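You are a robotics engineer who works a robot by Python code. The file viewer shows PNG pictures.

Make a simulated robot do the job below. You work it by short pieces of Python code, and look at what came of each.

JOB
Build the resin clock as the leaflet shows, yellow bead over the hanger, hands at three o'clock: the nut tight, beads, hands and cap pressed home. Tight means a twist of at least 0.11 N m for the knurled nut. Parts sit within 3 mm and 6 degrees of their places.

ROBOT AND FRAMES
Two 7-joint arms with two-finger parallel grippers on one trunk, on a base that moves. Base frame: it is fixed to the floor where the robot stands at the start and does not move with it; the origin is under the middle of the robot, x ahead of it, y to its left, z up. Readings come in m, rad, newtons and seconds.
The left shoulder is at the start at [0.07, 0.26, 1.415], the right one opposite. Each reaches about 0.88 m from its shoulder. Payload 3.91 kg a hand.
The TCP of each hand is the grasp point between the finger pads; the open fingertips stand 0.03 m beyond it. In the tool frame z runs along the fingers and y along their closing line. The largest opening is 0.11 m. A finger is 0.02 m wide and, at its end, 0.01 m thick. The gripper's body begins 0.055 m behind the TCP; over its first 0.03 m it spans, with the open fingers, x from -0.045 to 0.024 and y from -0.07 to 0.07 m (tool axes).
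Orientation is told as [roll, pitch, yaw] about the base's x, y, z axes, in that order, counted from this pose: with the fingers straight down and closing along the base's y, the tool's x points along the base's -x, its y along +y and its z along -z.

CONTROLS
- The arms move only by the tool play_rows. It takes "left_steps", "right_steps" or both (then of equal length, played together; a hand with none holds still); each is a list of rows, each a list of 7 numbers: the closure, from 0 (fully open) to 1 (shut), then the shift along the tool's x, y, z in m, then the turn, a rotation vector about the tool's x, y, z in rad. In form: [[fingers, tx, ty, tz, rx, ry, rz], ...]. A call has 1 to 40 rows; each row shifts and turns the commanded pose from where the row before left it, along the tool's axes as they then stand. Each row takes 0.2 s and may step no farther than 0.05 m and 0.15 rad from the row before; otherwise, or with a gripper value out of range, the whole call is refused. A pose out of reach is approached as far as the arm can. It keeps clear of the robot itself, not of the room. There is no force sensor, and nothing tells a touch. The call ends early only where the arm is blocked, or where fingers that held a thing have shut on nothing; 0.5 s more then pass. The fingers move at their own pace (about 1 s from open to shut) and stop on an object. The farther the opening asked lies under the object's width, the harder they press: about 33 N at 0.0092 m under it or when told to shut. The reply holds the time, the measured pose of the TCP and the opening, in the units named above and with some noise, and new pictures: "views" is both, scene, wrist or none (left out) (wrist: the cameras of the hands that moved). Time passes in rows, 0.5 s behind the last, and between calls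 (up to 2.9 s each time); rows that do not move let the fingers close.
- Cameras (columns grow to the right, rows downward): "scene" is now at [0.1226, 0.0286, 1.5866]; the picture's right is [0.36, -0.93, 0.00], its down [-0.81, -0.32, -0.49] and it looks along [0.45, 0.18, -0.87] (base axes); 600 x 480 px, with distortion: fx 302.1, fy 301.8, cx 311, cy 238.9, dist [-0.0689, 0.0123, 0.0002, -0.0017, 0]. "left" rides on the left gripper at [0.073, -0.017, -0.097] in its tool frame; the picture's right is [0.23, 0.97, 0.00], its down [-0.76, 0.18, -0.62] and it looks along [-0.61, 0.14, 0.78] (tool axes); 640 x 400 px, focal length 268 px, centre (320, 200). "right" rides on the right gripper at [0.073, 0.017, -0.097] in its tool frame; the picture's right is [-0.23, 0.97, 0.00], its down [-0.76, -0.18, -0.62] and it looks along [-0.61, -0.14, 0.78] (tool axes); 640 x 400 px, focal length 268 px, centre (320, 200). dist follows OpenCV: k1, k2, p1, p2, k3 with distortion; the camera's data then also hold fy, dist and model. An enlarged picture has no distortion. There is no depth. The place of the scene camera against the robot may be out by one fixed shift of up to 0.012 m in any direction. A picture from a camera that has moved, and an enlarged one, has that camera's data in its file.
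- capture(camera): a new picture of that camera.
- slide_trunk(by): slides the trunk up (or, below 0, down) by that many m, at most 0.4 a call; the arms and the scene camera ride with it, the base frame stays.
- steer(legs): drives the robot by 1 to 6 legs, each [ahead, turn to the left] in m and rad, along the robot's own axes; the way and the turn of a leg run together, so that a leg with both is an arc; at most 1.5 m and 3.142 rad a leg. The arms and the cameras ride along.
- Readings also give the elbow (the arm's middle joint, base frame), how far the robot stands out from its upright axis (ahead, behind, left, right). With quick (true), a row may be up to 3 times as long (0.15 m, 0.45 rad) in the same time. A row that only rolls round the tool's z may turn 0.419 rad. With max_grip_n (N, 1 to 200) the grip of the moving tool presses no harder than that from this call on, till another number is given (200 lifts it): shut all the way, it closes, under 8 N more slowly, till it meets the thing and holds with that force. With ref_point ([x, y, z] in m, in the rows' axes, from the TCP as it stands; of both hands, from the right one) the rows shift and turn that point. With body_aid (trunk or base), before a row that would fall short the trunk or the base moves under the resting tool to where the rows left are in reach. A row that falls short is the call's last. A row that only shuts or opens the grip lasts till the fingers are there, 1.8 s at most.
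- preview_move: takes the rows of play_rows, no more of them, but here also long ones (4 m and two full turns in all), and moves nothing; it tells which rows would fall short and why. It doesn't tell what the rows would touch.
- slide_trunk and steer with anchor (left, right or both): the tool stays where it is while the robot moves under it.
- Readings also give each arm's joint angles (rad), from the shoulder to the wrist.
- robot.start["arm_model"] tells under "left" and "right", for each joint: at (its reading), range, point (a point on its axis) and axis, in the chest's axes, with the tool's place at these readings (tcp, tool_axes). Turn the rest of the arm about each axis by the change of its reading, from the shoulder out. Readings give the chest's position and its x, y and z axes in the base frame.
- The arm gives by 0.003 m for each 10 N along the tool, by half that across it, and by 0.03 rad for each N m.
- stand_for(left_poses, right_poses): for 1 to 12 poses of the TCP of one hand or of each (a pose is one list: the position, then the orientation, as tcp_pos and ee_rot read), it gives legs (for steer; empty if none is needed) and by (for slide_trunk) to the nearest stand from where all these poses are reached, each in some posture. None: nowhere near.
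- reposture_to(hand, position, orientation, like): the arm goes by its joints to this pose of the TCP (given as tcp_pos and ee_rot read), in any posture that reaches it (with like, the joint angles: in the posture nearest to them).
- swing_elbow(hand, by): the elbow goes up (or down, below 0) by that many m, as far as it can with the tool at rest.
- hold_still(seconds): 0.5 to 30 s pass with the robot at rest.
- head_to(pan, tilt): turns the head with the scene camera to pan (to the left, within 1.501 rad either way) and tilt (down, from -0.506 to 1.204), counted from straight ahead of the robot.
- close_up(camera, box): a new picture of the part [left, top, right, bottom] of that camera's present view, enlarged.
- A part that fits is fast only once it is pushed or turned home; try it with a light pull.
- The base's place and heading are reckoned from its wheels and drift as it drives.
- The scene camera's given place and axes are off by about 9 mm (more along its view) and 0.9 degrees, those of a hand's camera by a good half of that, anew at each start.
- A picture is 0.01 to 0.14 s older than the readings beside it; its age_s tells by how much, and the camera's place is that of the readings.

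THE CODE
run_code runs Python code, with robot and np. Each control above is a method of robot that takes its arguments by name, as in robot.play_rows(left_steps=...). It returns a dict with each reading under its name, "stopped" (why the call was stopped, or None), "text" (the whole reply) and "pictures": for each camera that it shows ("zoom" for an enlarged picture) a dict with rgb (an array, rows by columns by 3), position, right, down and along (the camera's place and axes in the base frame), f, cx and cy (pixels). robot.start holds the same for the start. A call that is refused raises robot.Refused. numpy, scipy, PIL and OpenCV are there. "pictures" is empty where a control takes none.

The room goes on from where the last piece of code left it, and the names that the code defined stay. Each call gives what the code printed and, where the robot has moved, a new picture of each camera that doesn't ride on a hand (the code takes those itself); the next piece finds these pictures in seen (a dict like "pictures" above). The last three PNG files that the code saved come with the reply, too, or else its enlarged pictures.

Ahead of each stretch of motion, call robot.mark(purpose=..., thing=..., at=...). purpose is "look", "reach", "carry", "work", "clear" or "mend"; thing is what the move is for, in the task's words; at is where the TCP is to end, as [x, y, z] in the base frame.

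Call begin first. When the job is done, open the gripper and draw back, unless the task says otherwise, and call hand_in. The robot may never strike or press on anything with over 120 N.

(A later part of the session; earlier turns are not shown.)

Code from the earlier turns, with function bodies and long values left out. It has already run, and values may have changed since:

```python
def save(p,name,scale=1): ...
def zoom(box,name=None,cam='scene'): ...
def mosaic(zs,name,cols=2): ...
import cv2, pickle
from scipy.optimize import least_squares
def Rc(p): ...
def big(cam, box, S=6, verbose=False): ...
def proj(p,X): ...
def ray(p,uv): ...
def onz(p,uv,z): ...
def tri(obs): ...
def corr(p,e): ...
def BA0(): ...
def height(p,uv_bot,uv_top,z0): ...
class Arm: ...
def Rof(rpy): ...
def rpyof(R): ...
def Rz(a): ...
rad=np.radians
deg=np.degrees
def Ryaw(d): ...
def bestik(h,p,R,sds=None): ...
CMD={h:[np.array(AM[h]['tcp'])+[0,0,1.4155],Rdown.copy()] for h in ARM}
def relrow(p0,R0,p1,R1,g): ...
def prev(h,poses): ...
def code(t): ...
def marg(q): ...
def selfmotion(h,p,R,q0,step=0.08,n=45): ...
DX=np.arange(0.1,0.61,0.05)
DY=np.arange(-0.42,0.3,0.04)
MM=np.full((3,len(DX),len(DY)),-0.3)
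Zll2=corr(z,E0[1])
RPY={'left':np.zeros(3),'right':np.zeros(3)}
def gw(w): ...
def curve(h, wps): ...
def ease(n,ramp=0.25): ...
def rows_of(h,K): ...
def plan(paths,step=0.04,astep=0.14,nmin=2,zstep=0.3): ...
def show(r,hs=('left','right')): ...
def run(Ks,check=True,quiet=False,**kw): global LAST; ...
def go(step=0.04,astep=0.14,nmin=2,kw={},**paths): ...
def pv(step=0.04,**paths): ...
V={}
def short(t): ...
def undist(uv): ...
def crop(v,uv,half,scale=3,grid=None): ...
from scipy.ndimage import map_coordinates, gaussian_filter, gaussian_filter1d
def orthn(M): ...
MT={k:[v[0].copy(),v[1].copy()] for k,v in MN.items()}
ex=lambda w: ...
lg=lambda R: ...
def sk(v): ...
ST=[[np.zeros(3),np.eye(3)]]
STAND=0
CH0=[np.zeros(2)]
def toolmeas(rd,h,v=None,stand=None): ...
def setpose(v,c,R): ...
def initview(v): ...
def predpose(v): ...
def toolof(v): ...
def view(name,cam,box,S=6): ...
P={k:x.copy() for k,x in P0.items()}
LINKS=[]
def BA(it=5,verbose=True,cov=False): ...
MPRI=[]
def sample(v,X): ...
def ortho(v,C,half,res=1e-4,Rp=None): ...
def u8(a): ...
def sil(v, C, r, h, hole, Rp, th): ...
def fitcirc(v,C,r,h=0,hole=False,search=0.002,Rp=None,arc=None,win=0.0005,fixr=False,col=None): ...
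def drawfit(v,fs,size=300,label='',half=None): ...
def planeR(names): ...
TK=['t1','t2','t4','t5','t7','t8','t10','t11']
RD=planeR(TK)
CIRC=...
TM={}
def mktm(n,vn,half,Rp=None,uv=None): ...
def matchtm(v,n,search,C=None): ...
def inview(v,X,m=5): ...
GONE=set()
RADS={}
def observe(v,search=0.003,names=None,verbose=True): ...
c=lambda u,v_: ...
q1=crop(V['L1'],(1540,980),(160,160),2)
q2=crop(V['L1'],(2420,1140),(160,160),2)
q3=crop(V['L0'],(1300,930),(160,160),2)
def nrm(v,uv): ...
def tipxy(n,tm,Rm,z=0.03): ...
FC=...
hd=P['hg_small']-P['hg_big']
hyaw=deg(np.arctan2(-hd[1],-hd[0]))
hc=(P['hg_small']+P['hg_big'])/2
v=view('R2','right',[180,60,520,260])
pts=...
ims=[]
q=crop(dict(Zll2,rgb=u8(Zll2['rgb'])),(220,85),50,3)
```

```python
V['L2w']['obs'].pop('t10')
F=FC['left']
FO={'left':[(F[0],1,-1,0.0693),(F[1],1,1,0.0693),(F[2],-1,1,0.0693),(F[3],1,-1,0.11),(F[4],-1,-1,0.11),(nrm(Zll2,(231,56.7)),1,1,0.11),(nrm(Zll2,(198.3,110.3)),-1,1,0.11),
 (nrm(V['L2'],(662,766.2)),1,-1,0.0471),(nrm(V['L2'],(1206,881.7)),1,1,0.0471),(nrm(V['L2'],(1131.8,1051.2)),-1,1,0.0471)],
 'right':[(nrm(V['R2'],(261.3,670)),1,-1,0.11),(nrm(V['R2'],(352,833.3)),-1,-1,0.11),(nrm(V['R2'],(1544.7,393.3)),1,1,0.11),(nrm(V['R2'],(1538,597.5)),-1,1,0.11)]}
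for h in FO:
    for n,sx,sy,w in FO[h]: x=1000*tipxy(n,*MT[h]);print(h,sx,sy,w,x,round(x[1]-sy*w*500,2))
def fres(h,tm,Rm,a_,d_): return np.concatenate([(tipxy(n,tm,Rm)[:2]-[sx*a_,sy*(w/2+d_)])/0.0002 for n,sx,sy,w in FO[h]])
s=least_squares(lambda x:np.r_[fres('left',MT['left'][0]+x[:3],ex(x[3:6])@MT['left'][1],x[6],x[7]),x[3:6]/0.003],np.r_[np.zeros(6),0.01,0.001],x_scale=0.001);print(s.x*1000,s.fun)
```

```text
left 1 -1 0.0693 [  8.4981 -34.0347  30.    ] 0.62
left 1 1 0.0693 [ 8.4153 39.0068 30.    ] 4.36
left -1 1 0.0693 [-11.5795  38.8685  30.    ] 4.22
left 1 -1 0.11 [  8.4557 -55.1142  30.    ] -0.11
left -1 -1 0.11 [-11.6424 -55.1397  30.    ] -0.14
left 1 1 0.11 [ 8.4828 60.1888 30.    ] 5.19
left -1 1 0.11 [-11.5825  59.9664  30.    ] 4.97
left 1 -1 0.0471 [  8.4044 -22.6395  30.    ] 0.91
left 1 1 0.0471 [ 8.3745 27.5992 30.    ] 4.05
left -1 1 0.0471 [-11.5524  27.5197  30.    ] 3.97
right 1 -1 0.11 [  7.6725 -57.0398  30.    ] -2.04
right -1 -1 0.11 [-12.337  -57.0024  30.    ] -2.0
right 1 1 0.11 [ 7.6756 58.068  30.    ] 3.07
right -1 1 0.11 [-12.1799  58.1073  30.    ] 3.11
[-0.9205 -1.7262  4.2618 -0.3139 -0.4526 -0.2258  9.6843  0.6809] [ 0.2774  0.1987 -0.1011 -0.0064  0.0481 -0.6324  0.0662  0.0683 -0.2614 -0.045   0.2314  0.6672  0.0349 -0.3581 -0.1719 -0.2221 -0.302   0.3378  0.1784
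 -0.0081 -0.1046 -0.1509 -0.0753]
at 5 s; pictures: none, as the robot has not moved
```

```python
TIP=0.0262
def fres(h,tm,Rm): return np.concatenate([(tipxy(n,tm,Rm,TIP)[:2]-[sx*0.00968,sy*(w/2+0.00068)])/0.0002 for n,sx,sy,w in FO[h]])
MPRI[:]=[(h,(lambda tm,Rm,h=h:fres(h,tm,Rm))) for h in FO]
for n in ('S0','L0','R0'):
    for k in ('rail1n','rail1f','drailL_n','drailR_n','min_hole','hg_c1','hg_c2','hg_c3','hg_c4'): V[n]['obs'].pop(k,None)
LINKS[:]=[('green','red',0,[1,1,0.0002]),('white','yellow',0,[1,1,0.0002]),('white','red',0,[1,1,0.0002]),('hg_big','hg_small',0,[1,1,0.0001])]+[('post_n',n,0,[1,1,0.0002]) for n in ('post_l','post_r','post_fl','post_fr')]+[('red_nl',n,0,[1,1,0.0002]) for n in ('red_nr','red_fl','red_fr')]
BA(cov=True)
for n in list(CIRC)+['tip','red_nr','red_nl','red_fr','red_fl','bd_fl','min_tip']: print(n,P[n])
p,R=toolof(V['L2']);print('tool',p,deg(rpyof(R)),CMD['left'][0])
hc=(P['hg_small']+P['hg_big'])/2;hd=P['hg_small']-P['hg_big'];hyaw=deg(np.arctan2(-hd[1],-hd[0]));print(hyaw,hc,np.linalg.norm(hd))
mosaic([u8(ortho(V['L2'],hc,0.038,1e-4,Rz(rad(hyaw)))),crop(V['L1'],(660,320),(90,90),4)],'a.png')
```

```text
BA 9 views 132 obs med 0.32 worst [(2.0, 'L1', 'min_tip'), (1.5, 'L0', 'red_fl'), (1.5, 'S0', 'post_fr'), (1.5, 'L0', 'red_fr'), (1.4, 'S1', 'post_l')] pose rms [0.32 0.18 0.29 0.34 0.23 0.3 ]
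left [ 1.11 -5.82  0.53  8.64  6.26  0.4 ] +- [0.25 0.2  0.22 1.08 1.76 0.97]
right [ 1.14 -3.61  1.41  1.95 -8.57  8.32] +- [0.28 0.25 0.24 1.18 1.85 1.07]
scene [-2.79 -3.72 -5.29 12.4  -5.69 -2.12] +- [1.66 1.82 1.07 2.32 2.12 1.62]
hg_big [0.4407 0.0936 0.7098]
hg_small [0.3991 0.0883 0.7098]
rubber [0.6257 0.314  0.7099]
brass [0.5898 0.4243 0.7094]
min_hub [0.4105 0.2187 0.7108]
hour_hub [0.3533 0.2275 0.7108]
dial_hole [0.5757 0.1488 0.7262]
white [0.569  0.3281 0.7129]
yellow [0.5836 0.4605 0.7129]
green [ 0.4129 -0.0446  0.7128]
red [ 0.4881 -0.0366  0.7129]
cap [0.3337 0.3354 0.7129]
post_l [0.4406 0.4195 0.7285]
post_fl [0.4915 0.4089 0.7285]
post_fr [0.5096 0.3144 0.7285]
post_r [0.466  0.286  0.7284]
post_n [0.3864 0.34   0.7285]
tip [0.4535 0.3528 0.7597]
red_nr [0.4409 0.3339 0.7276]
red_nl [0.4347 0.3655 0.7276]
red_fr [0.481  0.3434 0.7275]
red_fl [0.4757 0.3716 0.7276]
bd_fl [0.6089 0.4941 0.7081]
min_tip [0.4375 0.1453 0.7094]
tool [0.4204 0.0952 0.7746] [0.0581 0.0729 7.2453] [0.4202 0.0959 0.775 ]
7.290445219887119 [0.4199 0.0909 0.7098] 0.041997424867844454
at 5 s; pictures: a.png
```

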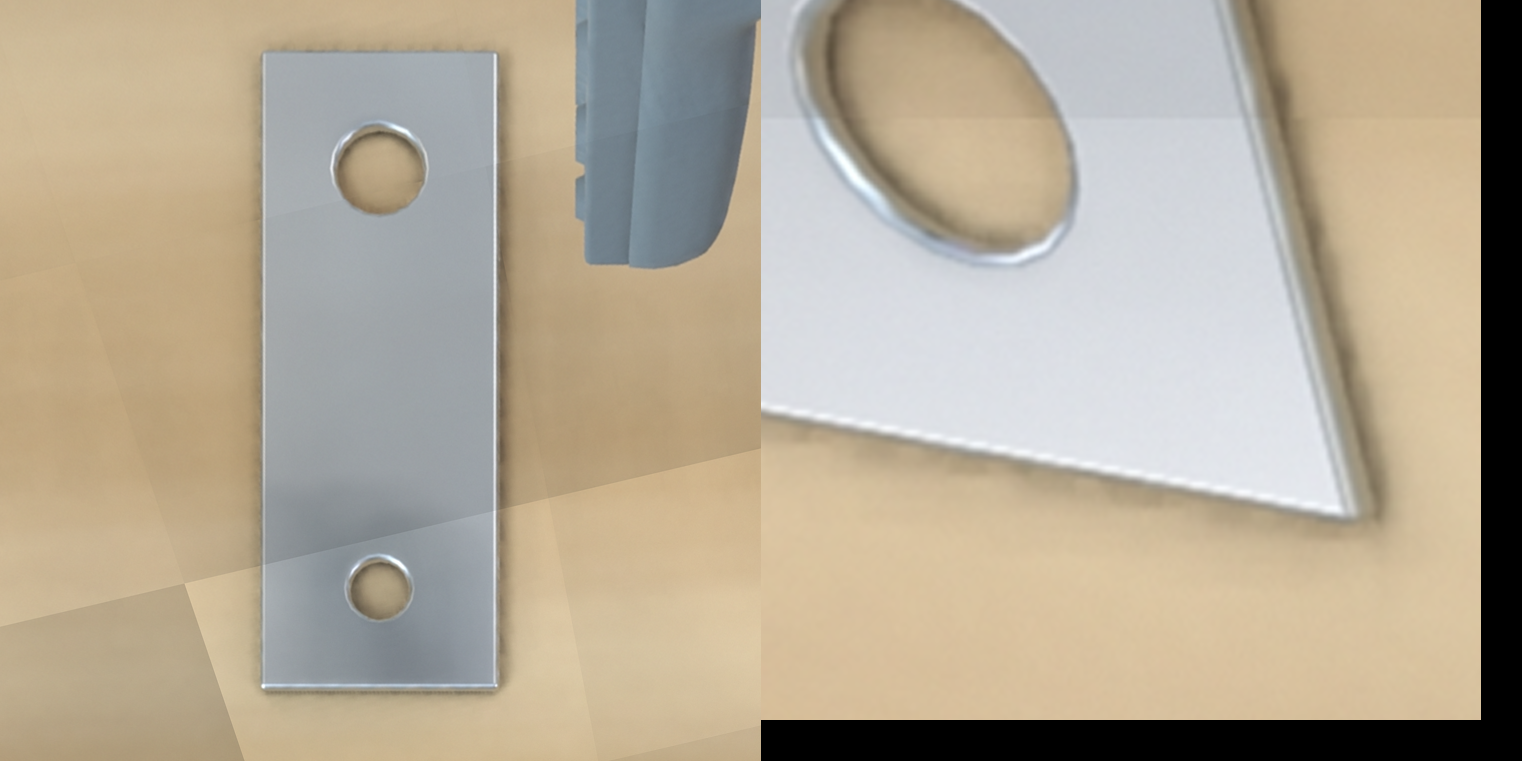

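```python
ZB=0.7088
robot.mark(purpose='reach',thing='hanger',at=[hc[0],hc[1],ZB+TIP])
r=go(left=[([hc[0],hc[1],0.748],hyaw,None),([hc[0],hc[1],ZB+TIP-0.0004],hyaw,0.036)],step=0.014)
v=view('L3','left',[230,40,440,210]);observe(v,0.003,names=['hg_big','hg_small'])
v2=view('L3w','left',[0,0,640,260],S=3);observe(v2,0.003,names=list(CIRC))
BA()
for n in ('L3','L3w'): p,R=toolof(V[n]);print('tool',p,deg(rpyof(R)),CMD['left'][0],V[n]['T'][0])
save(v,'a.png',0.6)
```

```text
left cmd [0.4199 0.0909 0.7346] err mm [ 1.1 -0.3 -0.5] mrad [0.9 1.1 1.8] w 0.0357 q [ 0.73  0.1  -1.6   0.88 -0.9  -0.54  2.3 ] H 1.4148
L3 ['hg_big', 'hg_small']
L3w ['hg_big', 'hg_small', 'min_hub', 'green', 'red']
BA 11 views 139 obs med 0.32 worst [(2.1, 'L1', 'min_tip'), (1.5, 'L0', 'red_fl'), (1.5, 'S0', 'post_fr'), (1.5, 'L0', 'red_fr'), (1.4, 'S1', 'post_l')] pose rms [0.35 0.25 0.31 0.37 0.23 0.33]
tool [0.4212 0.0909 0.7348] [0.1296 0.0672 7.2852] [0.4199 0.0909 0.7346] [0.4209 0.0912 0.7346]
tool [0.4211 0.0908 0.7351] [0.1132 0.0748 7.3047] [0.4199 0.0909 0.7346] [0.4209 0.0912 0.7346]
at 6 s; pictures: scene, a.png
```

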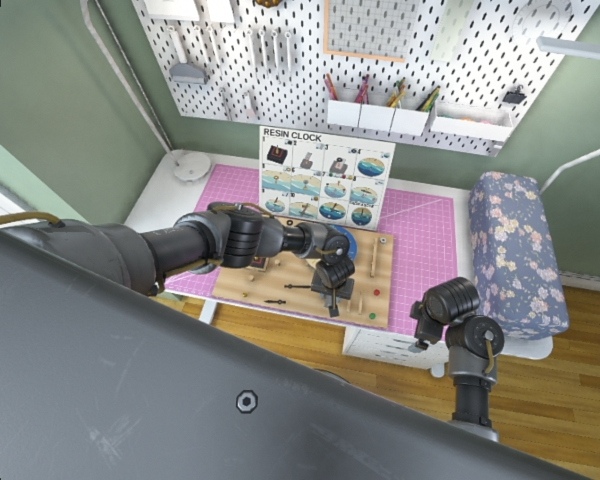

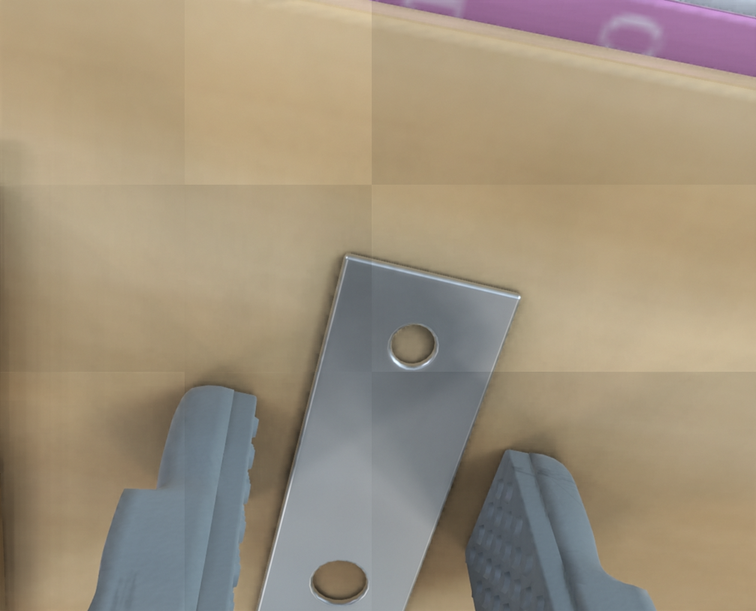

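```python
def grip(force=None,n=1,**ws):
    Ks={h:np.array([np.r_[CMD[h][0],RPY[h],gw(w)]]*n) for h,w in ws.items()}
    return run(Ks,check=False,**({} if force is None else dict(max_grip_n=force)))
def toolview(v):
    q=dict(v);setpose(q,*MT[v['mount']]);return q
RUP=np.diag([1.,-1,-1])
robot.mark(purpose='reach',thing='hanger',at=list(CMD['left'][0]))
r=grip(15,left=0.0);print(r['time_s'])
v=view('L4','left',[270,100,390,225]);tv=toolview(v)
def hangerfit(tv,search=0.003):
    fb=fitcirc(tv,[-0.02,0,TIP-0.0008],0.0048,0.001,True,search,RUP);fs=fitcirc(tv,[0.022,0,TIP-0.0008],0.0033,0.001,True,search,RUP)
    print(1000*fb['C'],2000*fb['r'],1000*fs['C'],2000*fs['r'],1000*np.linalg.norm(fb['C']-fs['C']));return fb,fs
fb,fs=hangerfit(tv);mosaic([drawfit(tv,[fb,fs],600)],'a.png',1)
```

```text
left cmd [0.4199 0.0909 0.7346] err mm [ 0.8 -0.7 -0.5] mrad [ 1.2 -1.9  1.8] w 0.0234 q [ 0.73  0.1  -1.6   0.89 -0.89 -0.55  2.3 ] H 1.4147
7.3
[-19.761   -0.0599  25.4   ] 9.45638351870042 [22.2108 -0.3871 25.4   ] 6.468196861482352 41.97313373151948
at 7 s; pictures: scene, a.png
```

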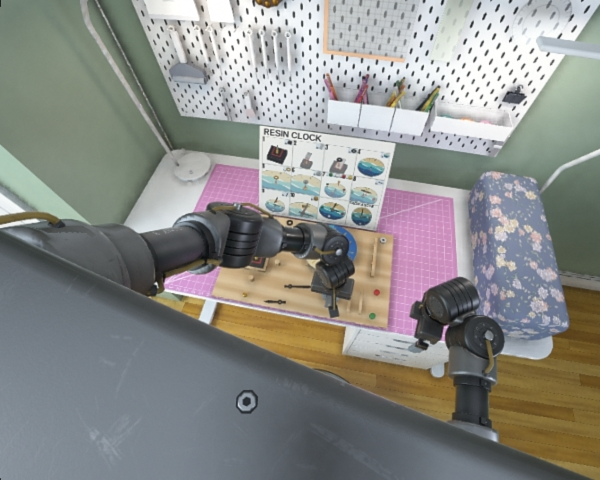

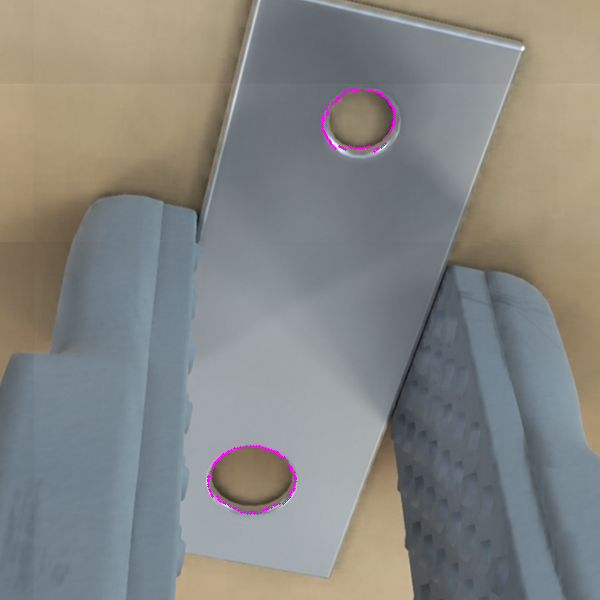

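```python
GONE|={'hg_big','hg_small'}
d=P['red_nl']-P['red_nr'];UY=deg(np.arctan2(d[1],d[0]))-90;print(UY)
hole=fb['C'].copy()
def tcp_for(pt_tool,X,o):
    R=Ryaw(o) if np.isscalar(o) else Rof(rad(o));return np.array(X)-R@pt_tool
T=tcp_for(hole,P['tip']+[0,0,0.008],UY-180);print(T)
robot.mark(purpose='carry',thing='hanger',at=[T[0],T[1],0.754])
p=CMD['left'][0]
r=go(left=[(p+[0,0,0.012],None,None),([0.425,0.125,0.80],-15,None),([T[0]-0.004,T[1]-0.012,T[2]+0.02],UY-172,None),(T,UY-180,None)],astep=0.148)
v=view('L5','left',[230,60,420,225]);tv=toolview(v);fb,fs=hangerfit(tv)
v2=view('L5w','left',[0,0,640,260],S=3)
save(v,'a.png',0.8);save(v2,'b.png',0.6)
```

```text
11.030922479659154
[0.4727 0.3567 0.7929]
left cmd [0.4727 0.3567 0.7929] err mm [-0.5 -0.2 -0.7] mrad [1.4 3.3 4.1] w 0.0231 q [ 1.08  0.57 -2.12  1.16 -0.68 -0.09 -0.7 ] H 1.4144
[-20.0706  -0.0425  25.4   ] 9.050923061556233 [22.3461 -0.1259 25.4   ] 5.988212886262324 42.416781018365945
at 17 s; pictures: scene, a.png, b.png
```

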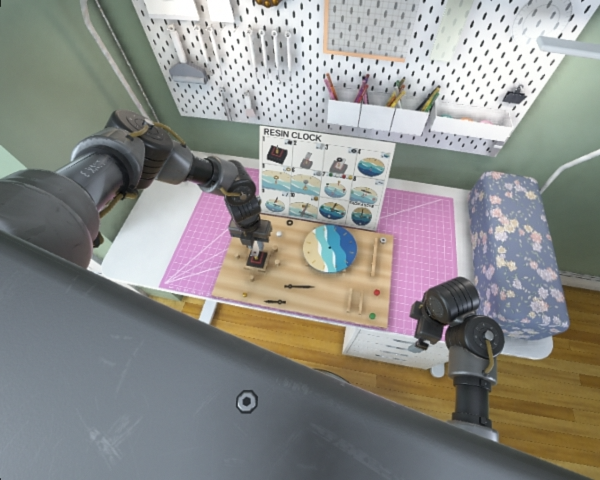

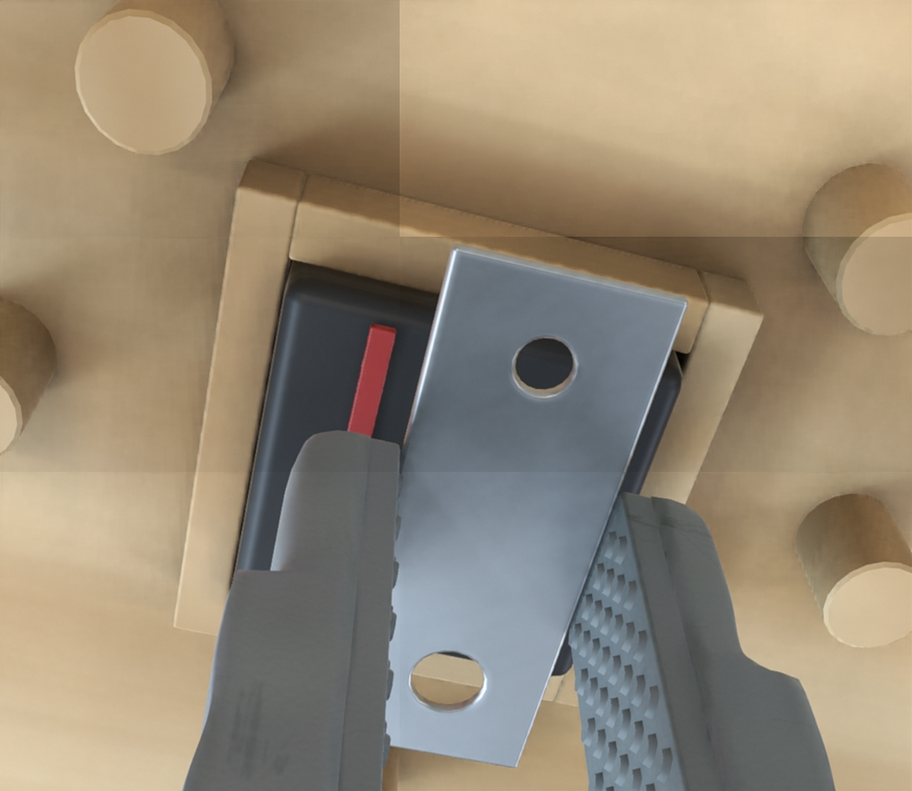

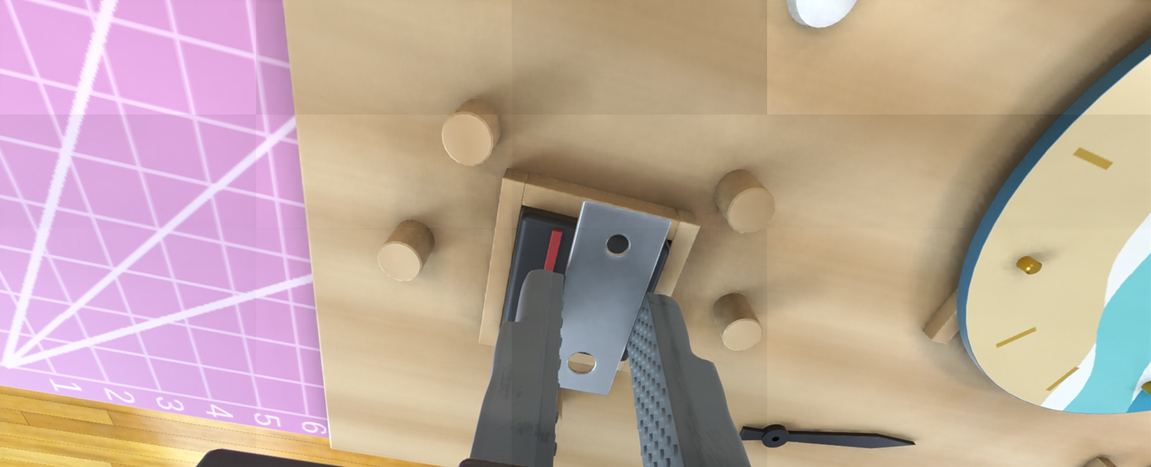

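```python
vs=view('S5','scene',[215,205,330,300])
for n in ('L5','L5w','S5'): observe(V[n],0.003)
BA(cov=True)
for n in ('L5','L5w'): p,R=toolof(V[n]);print('tool',p,deg(rpyof(R)),CMD['left'][0],V[n]['T'][0],'hole',p+R@hole)
print('tip',P['tip'])
p,R=toolof(V['L5w']);H=p+R@hole
f=fitcirc(vs,H,0.0048,0.001,True,0.002);print(f['C'],f['r'])
o1=u8(ortho(toolview(V['L4']),np.array([0,0,TIP-0.0014]),0.036,1e-4,RUP));o2=u8(ortho(toolview(V['L5']),np.array([0,0,TIP-0.0014]),0.036,1e-4,RUP))
mosaic([np.hstack([o1[:,200:520],o2[:,200:520]]),drawfit(vs,f,720,half=60)],'a.png')
```

```text
L5 ['post_fl', 'post_r']
L5w ['min_hub', 'post_l', 'post_fl', 'post_fr', 'post_r', 't1', 't10', 't11', 'min_tip']
S5 ['rubber', 'min_hub', 'white', 'cap', 'post_l', 'post_fr', 'post_r', 'post_n', 't1', 't2', 't10', 't11', 'red_nr', 'red_nl', 'red_fr', 'min_tip']
BA 14 views 166 obs med 0.34 worst [(5.1, 'L5w', 'min_tip'), (2.8, 'L1', 'min_tip'), (1.5, 'L0', 'red_fl'), (1.5, 'L0', 'red_fr'), (1.4, 'S0', 'post_fr')] pose rms [0.32 0.22 0.28 0.36 0.21 0.31]
left [ 0.85 -5.88  0.31  8.55  8.51 -0.  ] +- [0.17 0.14 0.17 0.71 0.98 0.83]
right [ 0.93 -3.7   1.33  1.57 -7.06  7.83] +- [0.23 0.22 0.23 1.09 1.41 0.95]
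scene [-1.94 -5.02 -4.85 10.72 -6.91 -1.98] +- [1.42 1.5  0.91 1.85 1.76 1.39]
tool [0.4725 0.3559 0.7922] [  -0.0939   -0.2227 -168.7581] [0.4727 0.3567 0.7929] [0.4725 0.3558 0.7922] hole [0.453  0.3521 0.7669]
tool [0.4725 0.3558 0.7924] [  -0.0967   -0.2215 -168.7348] [0.4727 0.3567 0.7929] [0.4725 0.3558 0.7922] hole [0.453  0.352  0.7671]
tip [0.4531 0.3529 0.7596]
[0.4531 0.352  0.7671] 0.004447143434095042
at 17 s; pictures: a.png
```

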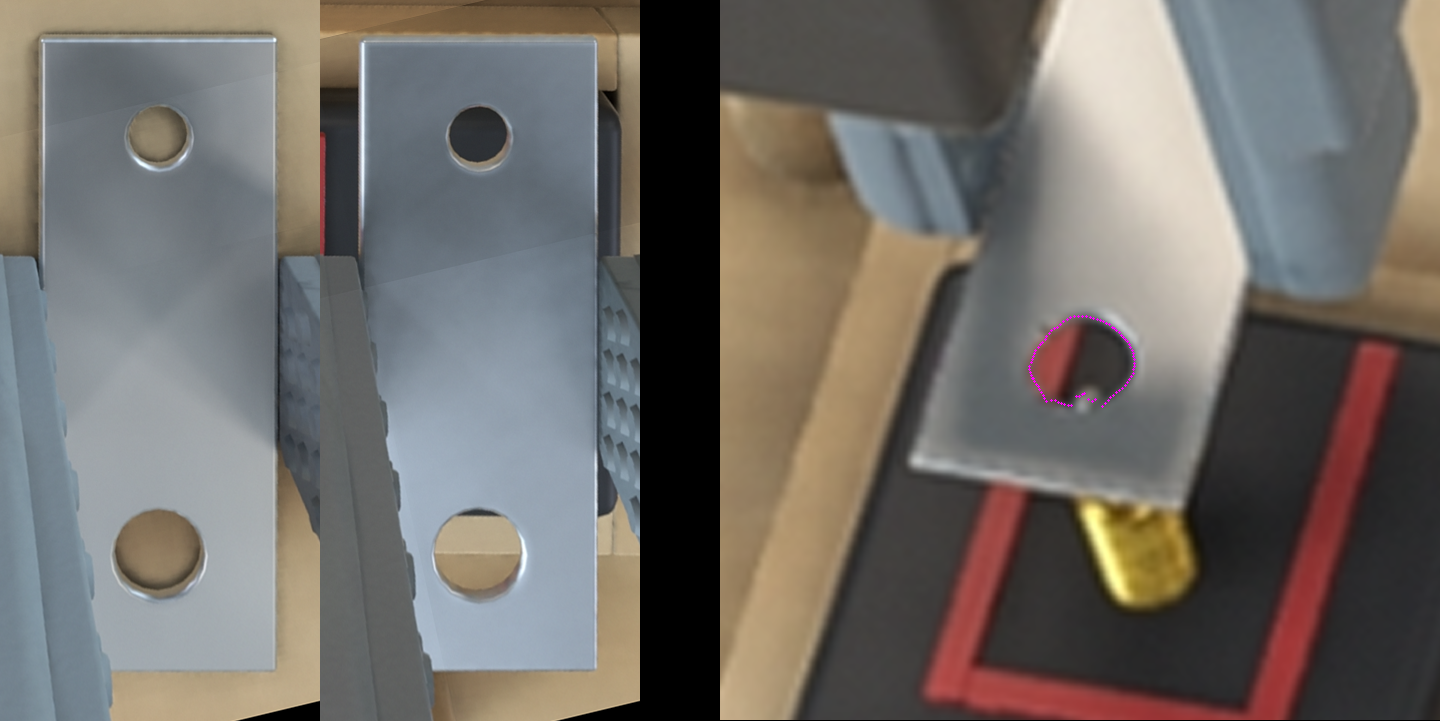

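```python
TM.pop('min_tip')
for v in V.values(): v['obs'].pop('min_tip',None)
BA()
def circ3(C,r,n=60,Rp=np.eye(3)):
    th=np.linspace(0,2*np.pi,n);return np.array(C)+r*(np.outer(np.cos(th),Rp[:,0])+np.outer(np.sin(th),Rp[:,1]))
def overlay(v,X,half,size,curves,label=''):
    q=crop(v,proj(v,X),half,size/2/half);im=q['rgb'].copy()
    for cu in curves:
        for u in np.atleast_2d(proj(q,cu)): cv2.circle(im,(int(round(u[0])),int(round(u[1]))),1,(255,0,255),-1)
    if label: cv2.putText(im,label,(3,14),0,0.5,(255,0,0),1)
    return im
SH=P['tip'].copy();zs=np.arange(0.72,0.765,0.0001);ax=np.c_[np.full(len(zs),SH[0]),np.full(len(zs),SH[1]),zs]
for uv in ((462,378),(502,512),(517,568),(532,608),(543,660)):
    e=np.linalg.norm(proj(V['L1'],ax)-[2040+uv[0]/3,730+uv[1]/3],axis=1);print(zs[e.argmin()],e.min())
prof=[(0.7265,0.004),(0.7435,0.004),(0.7495,0.0028),(0.7541,0.0018),(0.7596,0.0012)]
mosaic([overlay(V[n],SH-[0,0,0.016],hf,600,[circ3([SH[0],SH[1],z],r_,30) for z,r_ in prof]) for n,hf in (('L1',75),('L0',50),('S0',28))],'a.png',3)
```

```text
BA 14 views 158 obs med 0.29 worst [(1.4, 'L0', 'red_fl'), (1.4, 'L3', 'hg_big'), (1.4, 'L0', 'red_fr'), (1.4, 'S0', 'post_fr'), (1.3, 'S1', 'post_l')] pose rms [0.3  0.23 0.26 0.26 0.26 0.29]
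0.7259999999999993 0.24307812088286798
0.7428999999999975 0.6035792180188384
0.7493999999999967 0.20993761864286412
0.7540999999999962 1.2952238338136843
0.7596999999999956 0.12560887733537585
at 17 s; pictures: a.png
```

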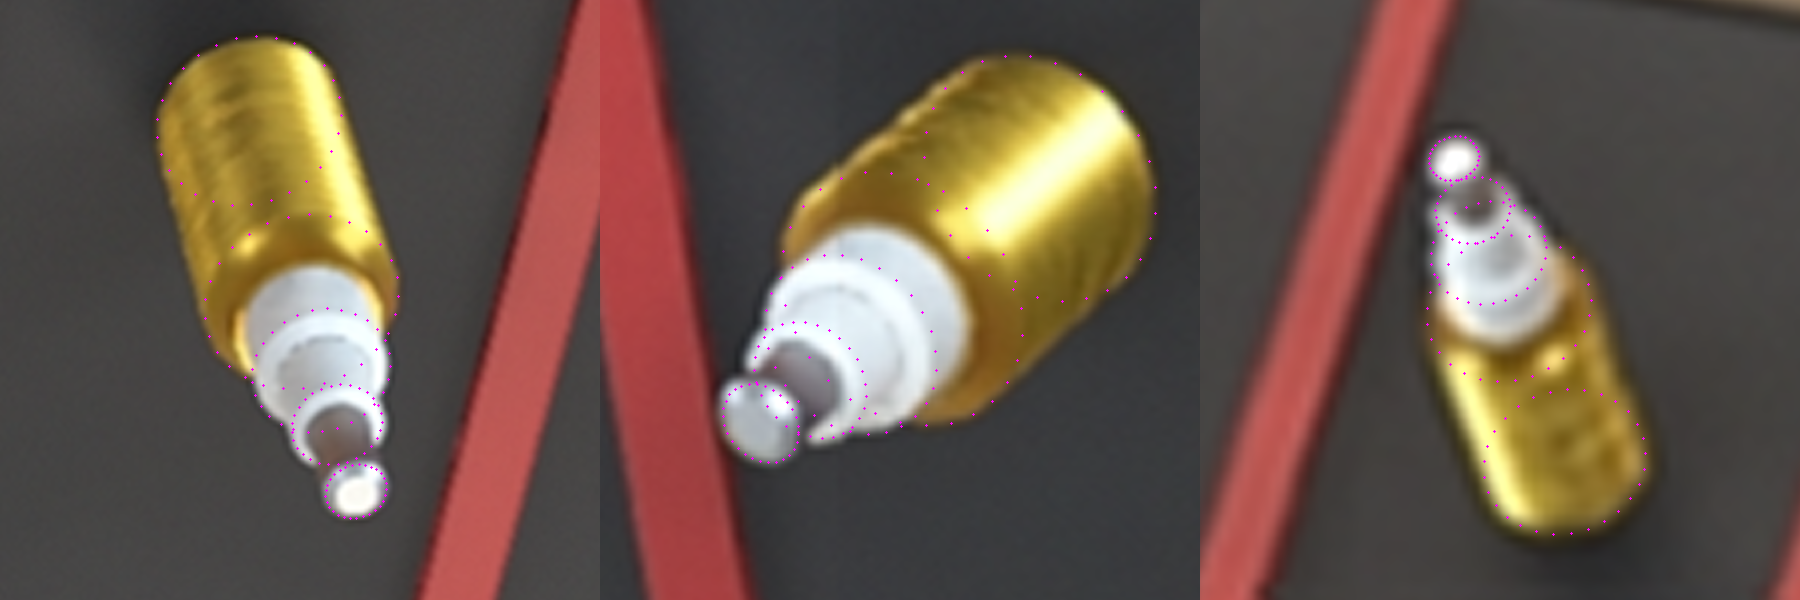

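```python
def now(h,vs_):
    ps=[toolof(V[n]) for n in vs_];return np.mean([p for p,R in ps],0),orthn(sum(R for p,R in ps))
p,R=now('left',['L5','L5w']);H=p+R@hole;d=SH-H;print(d)
T=CMD['left'][0]+[d[0],d[1],0];T[2]=0.7465+TIP+0.0006
r=go(left=[([T[0],T[1],0.786],UY-180.2,None),(T,UY-180.2,None)],step=0.008)
v=view('L6','left',[250,140,356,206]);v2=view('L6w','left',[170,0,640,240],S=3);vs=view('S6','scene',[232,235,282,275])
for n in ('L6w','S6'): observe(V[n],0.002)
BA()
p,R=now('left',['L6w']);H=p+R@hole;SH=P['tip'].copy();print('hole',H,'shaft',SH,deg(rpyof(R)));setpose(v,v2['position'],Rc(v2))
f=fitcirc(vs,H,0.0045,0.001,True,0.001);print(f['C'],f['r'])
cs=[circ3([SH[0],SH[1],z],r_,30) for z,r_ in prof[1:]]+[circ3(H+[0,0,0.0006],0.0047)]
mosaic([overlay(v,H,150,600,cs),overlay(vs,H,40,600,cs)],'a.png')
```

```text
[ 0.0001  0.0008 -0.0074]
left cmd [0.4728 0.3575 0.7733] err mm [ 0.9 -0.4 -1.4] mrad [ 2.7 -3.6 -2.4] w 0.0231 q [ 1.03  0.53 -2.12  1.08 -0.64 -0.07 -0.74] H 1.4144
L6w ['post_l', 'post_fl', 'post_fr', 'post_r', 't10', 't11']
S6 ['min_hub', 'hour_hub', 'dial_hole', 'cap', 'post_l', 'post_fr', 'post_r', 'post_n', 't1', 't10', 't11', 'red_nr', 'red_nl']
BA 16 views 177 obs med 0.31 worst [(1.4, 'L3', 'hg_big'), (1.4, 'L0', 'red_fl'), (1.4, 'L0', 'red_fr'), (1.3, 'S0', 'post_fr'), (1.3, 'S1', 'post_l')] pose rms [0.3  0.22 0.27 0.26 0.26 0.41]
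hole [0.4536 0.3527 0.7471] shaft [0.453  0.3528 0.7596] [  -0.137     0.166  -169.2509]
[0.4549 0.353  0.7471] 0.0036905560414019723
at 18 s; pictures: scene, a.png
```

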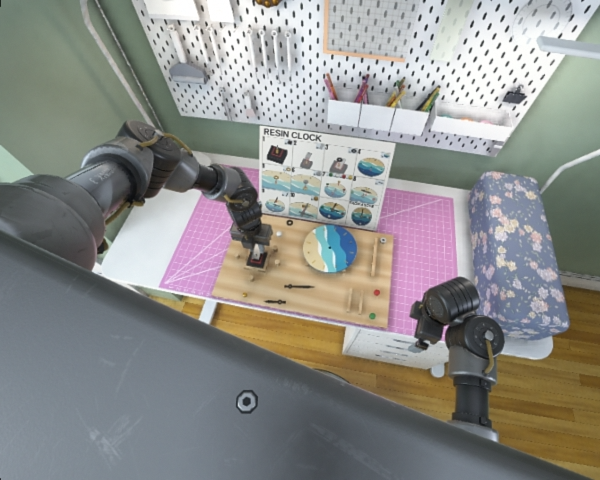

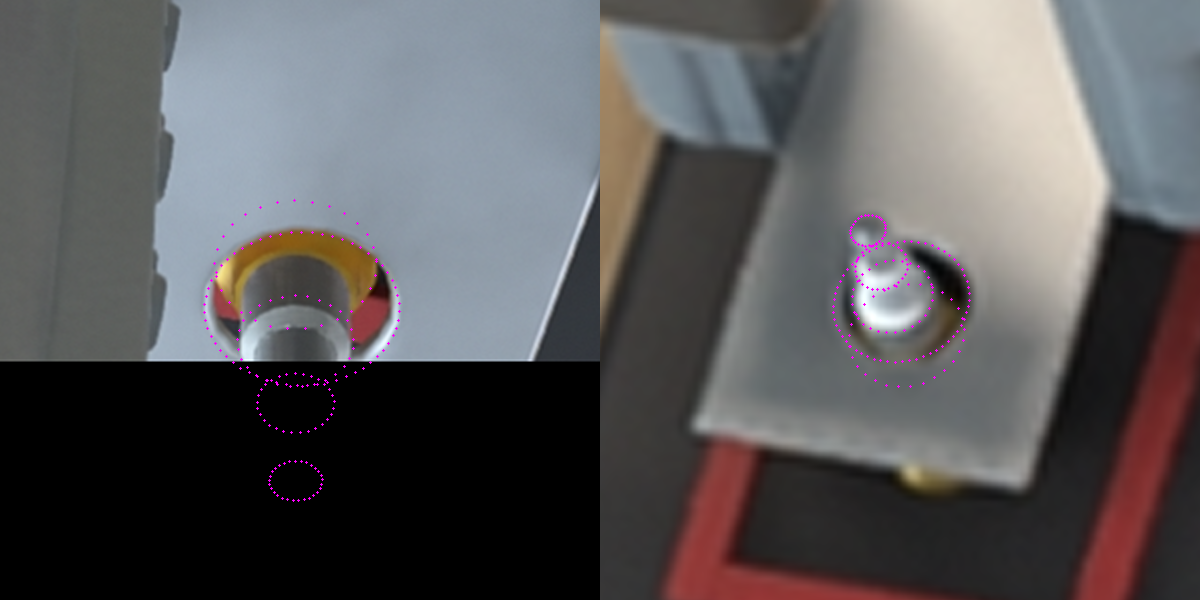

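```python
T=CMD['left'][0]+[-0.0006,0.0001,0]
r=go(left=[([T[0],T[1],0.7712],None,None),([T[0],T[1],0.7548],None,None)],step=0.004)
v=view('L7','left',[230,90,400,235],S=4);vs=view('S7','scene',[232,235,282,275])
observe(vs,0.002);BA();tv=toolview(v);fb,fs=hangerfit(tv)
print(v['T'][0])
mosaic([v,crop(vs,proj(vs,SH-[0,0,0.03]),100,3)],'a.png')
```

```text
left cmd [0.4722 0.3576 0.7548] err mm [ 0.6 -0.6 -1.1] mrad [ 2.7 -3.6 -2.4] w 0.0231 q [ 0.99  0.5  -2.12  0.98 -0.61 -0.04 -0.76] H 1.4144
S7 ['min_hub', 'hour_hub', 'dial_hole', 'cap', 'post_l', 'post_fr', 'post_r', 'post_n', 't1', 't10', 't11', 'red_nr', 'red_nl']
BA 17 views 190 obs med 0.32 worst [(1.4, 'L3', 'hg_big'), (1.4, 'L0', 'red_fl'), (1.4, 'L0', 'red_fr'), (1.3, 'L0', 'post_fr'), (1.3, 'S7', 'red_nl')] pose rms [0.29 0.22 0.26 0.26 0.25 0.39]
[-19.6361  -0.0889  25.4   ] 8.713315719041901 [22.5211 -0.2345 25.4   ] 6.113118151263332 42.15740101108849
[0.4721 0.3566 0.7541]
at 20 s; pictures: scene, a.png
```

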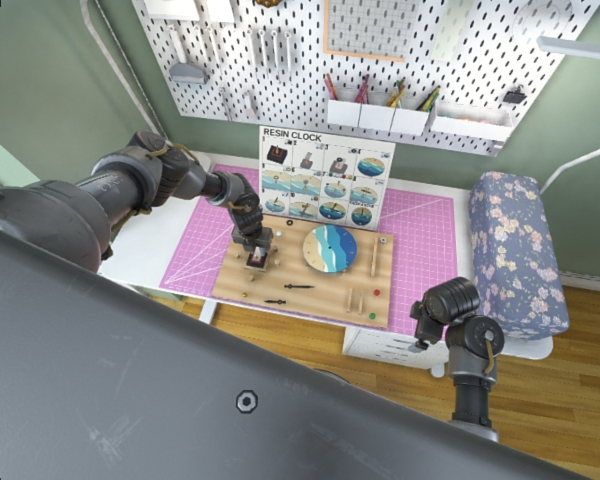

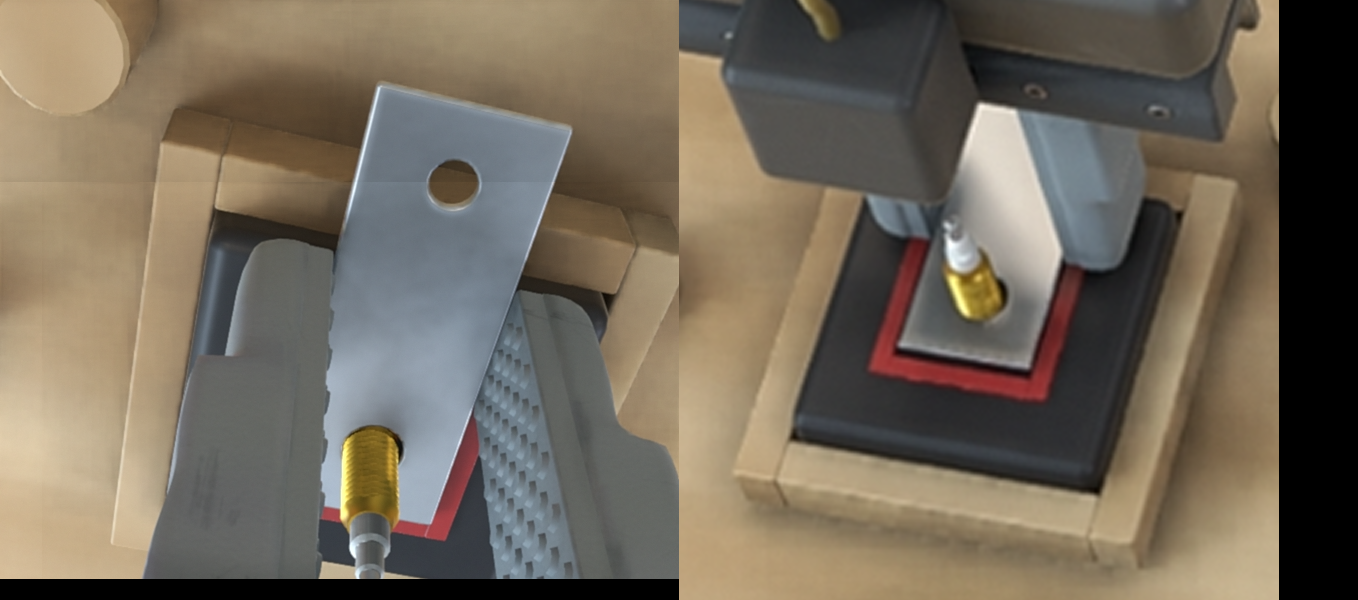

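```python
robot.mark(purpose='clear',thing='hanger',at=[0.38,0.13,0.85])
r=grip(left=0.036)
p=CMD['left'][0]
r=go(left=[(p+[0,0,0.045],None,None),([0.455,0.31,0.84],-150,None),([0.38,0.13,0.85],-75,0.04)],astep=0.148)
print(r['left_elbow'],r['right_elbow'],r['stands out'])
vs=view('S8','scene',[215,205,400,330]);observe(vs,0.002);BA()
mosaic([crop(vs,proj(vs,SH-[0,0,0.03]),100,3),u8(ortho(vs,np.array([SH[0]+0.015,SH[1]+0.003,0.7276]),0.045,1.5e-4,Rz(rad(UY))))],'a.png')
from scipy.interpolate import RegularGridInterpolator
MI=RegularGridInterpolator((DX,DY),MM[0],bounds_error=False,fill_value=-0.3)
def mg(b,h,X):
    d=Rz(-rad(b[2]))[:2,:2]@(np.array(X[:2])-b[:2]);return float(MI([d[0]-0.07,(d[1] if h=='left' else -d[1])-0.26])[0])
pol=lambda a_,r_=0.071:SH[:2]+r_*np.array([np.cos(rad(a_)),np.sin(rad(a_))])
ph2=[('left',P['rubber']),('left',P['peg_sand']),('right',P['peg_blue']),('left',pol(60)),('right',pol(240)),('left',pol(11)),('left',P['brass']),('left',SH)]
ph3=[('right',P['nut']),('right',SH),('right',P['red']),('right',P['green']),('right',pol(101)),('left',P['yellow']),('left',pol(11)),('right',P['white']),('right',P['hour_hub'])]
for bx in (0.1,0.14,0.18):
    for by in (0.23,0.27,0.31):
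        out=[]
        for ph in (ph2,ph3):
            hs=np.arange(-15,35);m=[min(mg(np.array([bx,by,h_]),*t) for t in ph) for h_ in hs];out+=[int(hs[np.argmax(m)]),round(max(m),2)]
        print(bx,by,out,round(np.hypot(bx-0.39,by)-0.285,3),round(np.hypot(bx-0.25,by-0.68)-0.285,3))
```

```text
left cmd [0.4722 0.3576 0.7548] err mm [ 0.3 -0.5 -1.3] mrad [ 2.9  0.6 -3.4] w 0.0361 q [ 0.99  0.49 -2.12  0.98 -0.62 -0.03 -0.76] H 1.4144
left cmd [0.38 0.13 0.85] err mm [-1.5  0.4 -1.7] mrad [-1.2  0.7 -4. ] w 0.039 q [ 0.91  0.34 -1.68  1.59 -1.21 -0.63  1.42] H 1.4149
[0.3546, 0.3562, 1.1875] [0.1017, -0.2273, 1.0374] [0.487, 0.284, 0.425, 0.323]
S8 ['brass', 'min_hub', 'hour_hub', 'white', 'green', 'red', 'cap', 'post_l', 'post_fl', 'post_fr', 'post_r', 'post_n', 't5', 'red_nr', 'red_nl', 'red_fl']
BA 18 views 206 obs med 0.34 worst [(1.7, 'S8', 'red_nl'), (1.6, 'S8', 'red_fl'), (1.4, 'L3', 'hg_big'), (1.4, 'L0', 'red_fr'), (1.3, 'L1', 'red_fl')] pose rms [0.28 0.21 0.26 0.25 0.24 0.39]
0.1 0.23 [0, 0.14, 20, 0.06] 0.085 0.189
0.1 0.27 [-6, 0.15, 16, 0.13] 0.111 0.152
0.1 0.31 [-12, 0.16, 11, 0.15] 0.139 0.114
0.14 0.23 [1, 0.17, 18, -0.0] 0.055 0.178
0.14 0.27 [-6, 0.19, 16, 0.12] 0.083 0.139
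0.14 0.31 [-13, 0.21, 12, 0.19] 0.113 0.101
0.18 0.23 [3, 0.19, 9, -0.21] 0.026 0.17
0.18 0.27 [-5, 0.21, 3, -0.15] 0.057 0.131
0.18 0.31 [-13, 0.23, 1, -0.03] 0.089 0.092
at 25 s; pictures: scene, a.png
```

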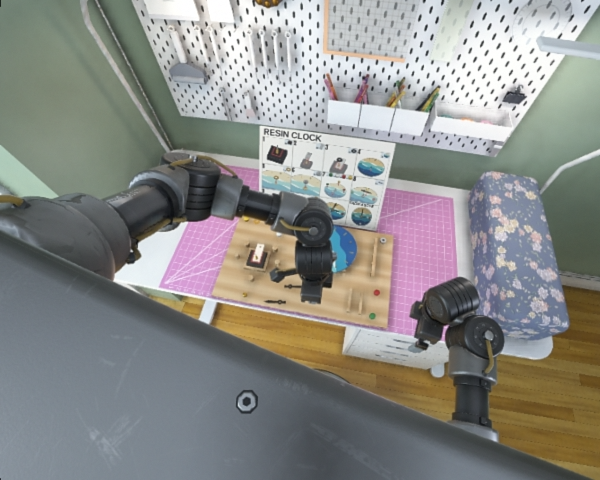

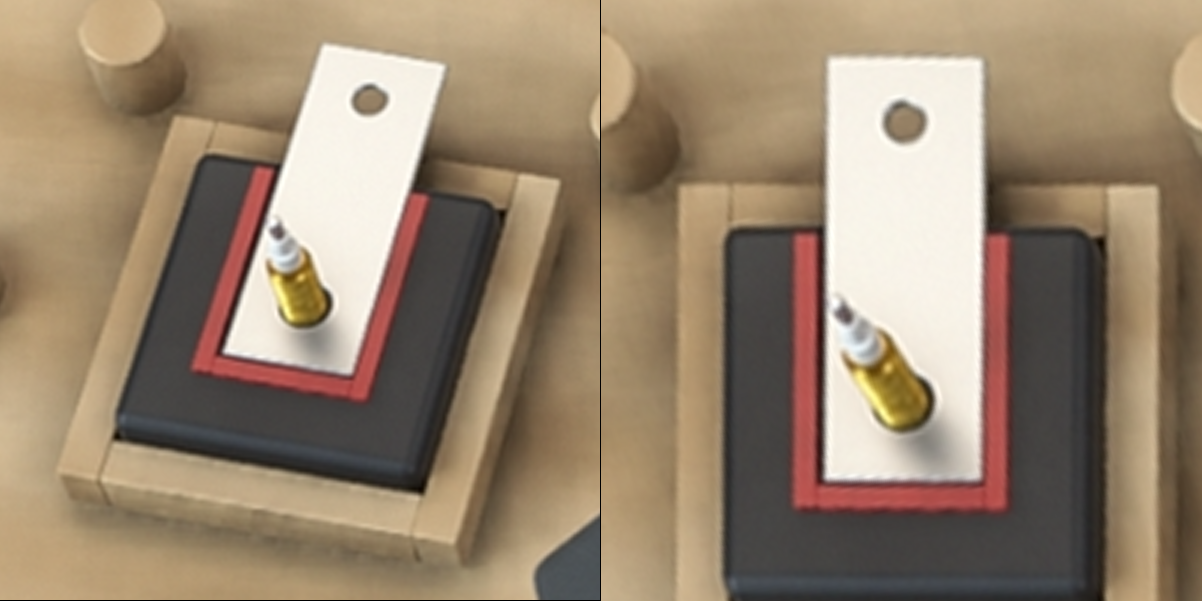

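```python
for n in ('red_nr','red_nl','red_fr','red_fl'): GONE.add(n)
robot.mark(purpose='reach',thing='rubber washer',at=[0.626,0.314,0.735])
r=robot.steer(legs=[[0,rad(74.5)],[0.247,0],[0.05*rad(81.5),-rad(81.5)]])
print(r['text'])
LAST=r
print({k:v for k,v in r['pictures']['scene'].items() if k!='rgb'})
```

```text
time_s: 34.0
left_tcp_pos: [0.5186, 0.3498, 0.8472]
left_ee_rot: [-0.004, 0.0, -1.438]
left_width: 0.039
left_joint angles: [0.904, 0.34, -1.682, 1.585, -1.211, -0.625, 1.421]
left_elbow: [0.5223, 0.5766, 1.1845]
right_tcp_pos: [0.4936, 0.0712, 0.8493]
right_ee_rot: [-0.002, -0.001, 1.442]
right_width: 0.1099
right_joint angles: [0.0, -0.073, -0.113, 1.662, -0.639, -1.689, -0.822]
right_elbow: [0.1931, 0.0272, 1.0391]
trunk travel left (down, up): [-0.925, 0.015]
robot x, y, heading: [0.1262, 0.2645, -0.128]
stands out: [0.487, 0.284, 0.425, 0.323]
chest position: [0.1258, 0.2698, 1.4148]
chest axes: [[0.9919, -0.1267, -0.0002], [0.1267, 0.9919, -0.0004], [0.0003, 0.0004, 1.0]]
head pan, tilt: [0.372, 1.063]
{'position': array([0.2509, 0.2813, 1.5865]), 'right': array([ 0.2425, -0.9701,  0.0003]), 'down': array([-0.8474, -0.212 , -0.4867]), 'along': array([ 0.4723,  0.1178, -0.8735]), 'f': 302.1, 'cx': 311.0, 'cy': 238.9, 'fy': 301.8, 'dist': array([-0.0689,  0.0123,  0.0002, -0.0017,  0.    ]), 'model': 'radial', 'age_s': 0.047}
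at 34 s; pictures: scene
```

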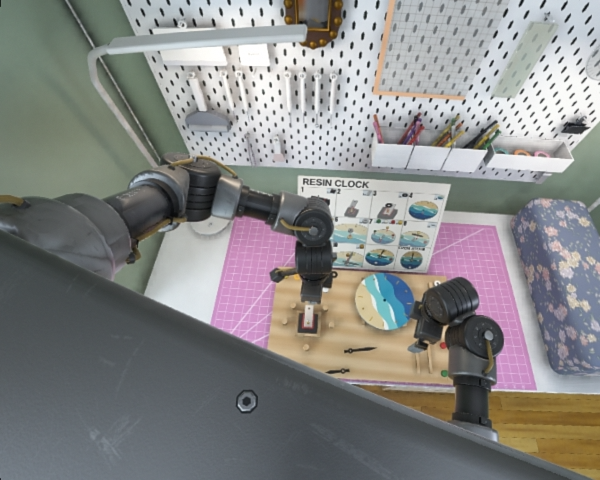

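```python
BASE=[np.zeros(3),0.0]  # base pose in my world frame (pos, heading deg)
def newstand():
    global STAND
    ST.append([ST[-1][0].copy(),ST[-1][1].copy()]);STAND=len(ST)-1;CH0.append(np.array(LAST['chest position'][:2]))
def rebase():
    ts,Rs=ST[STAND];b=Rs@np.r_[CH0[STAND],0.75]+ts;b[2]=0;x=Rs@np.array(LAST['chest axes'][0]);hd=deg(np.arctan2(x[1],x[0]));dR=Rz(rad(hd-BASE[1]))
    for h in CMD:
        RPY[h][2]+=hd-BASE[1];CMD[h]=[b+dR@(CMD[h][0]-BASE[0]),Rof(rad(RPY[h]))]
    BASE[:]=[b,hd];print('base',BASE)
def W(p): return ST[STAND][1]@np.array(p)+ST[STAND][0]
def odo(p): return [float(round(x,4)) for x in ST[STAND][1].T@(np.array(p)-ST[STAND][0])]
def meas(h,r=None):
    p,R=toolmeas(r or LAST,h);return W(p),ST[STAND][1]@R
def show(r,hs=('left','right')):
    for h in hs:
        p,R=meas(h,r)
        print(h,'cmd',CMD[h][0],'err mm',np.round(1000*(p-CMD[h][0]),1),'mrad',np.round(1000*lg(R@CMD[h][1].T),1),'w',r[h+'_width'],'q',np.round(r[h+'_joint angles'],2),'elb',np.round(r[h+'_elbow'],2),'H',r['chest position'][2])
    if r['stopped']: print('STOPPED',r['stopped'],r['text'])
def mark(purpose,thing,at): robot.mark(purpose=purpose,thing=thing,at=odo(at))
newstand()
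vs=view('S9','scene',[265,265,455,385])
for n in ('dial_hole','min_hub','hour_hub','white','t1','t5'):
    if n in CIRC: f=fitcirc(vs,P[n],*CIRC[n],search=0.02);print(n,f['C']-P[n],f['r'],f['inl'])
    else: C,s=matchtm(vs,n,0.02);print(n,C-P[n],s)
save(vs,'a.png')
```

```text
dial_hole [ 0.0066 -0.0034  0.    ] 0.00434347542667195 0.8333333333333334
min_hub [ 0.007  -0.0024  0.    ] 0.00693400517224696 0.7777777777777778
hour_hub [ 0.0072 -0.002   0.    ] 0.006901322420334632 0.7555555555555555
white [ 0.0108 -0.0029  0.    ] 0.00930588022151612 0.5333333333333333
t1 [ 0.0069 -0.0033  0.0002] 0.91842264
t5 [ 0.0062 -0.0037  0.0002] 0.97693175
at 34 s; pictures: a.png
```

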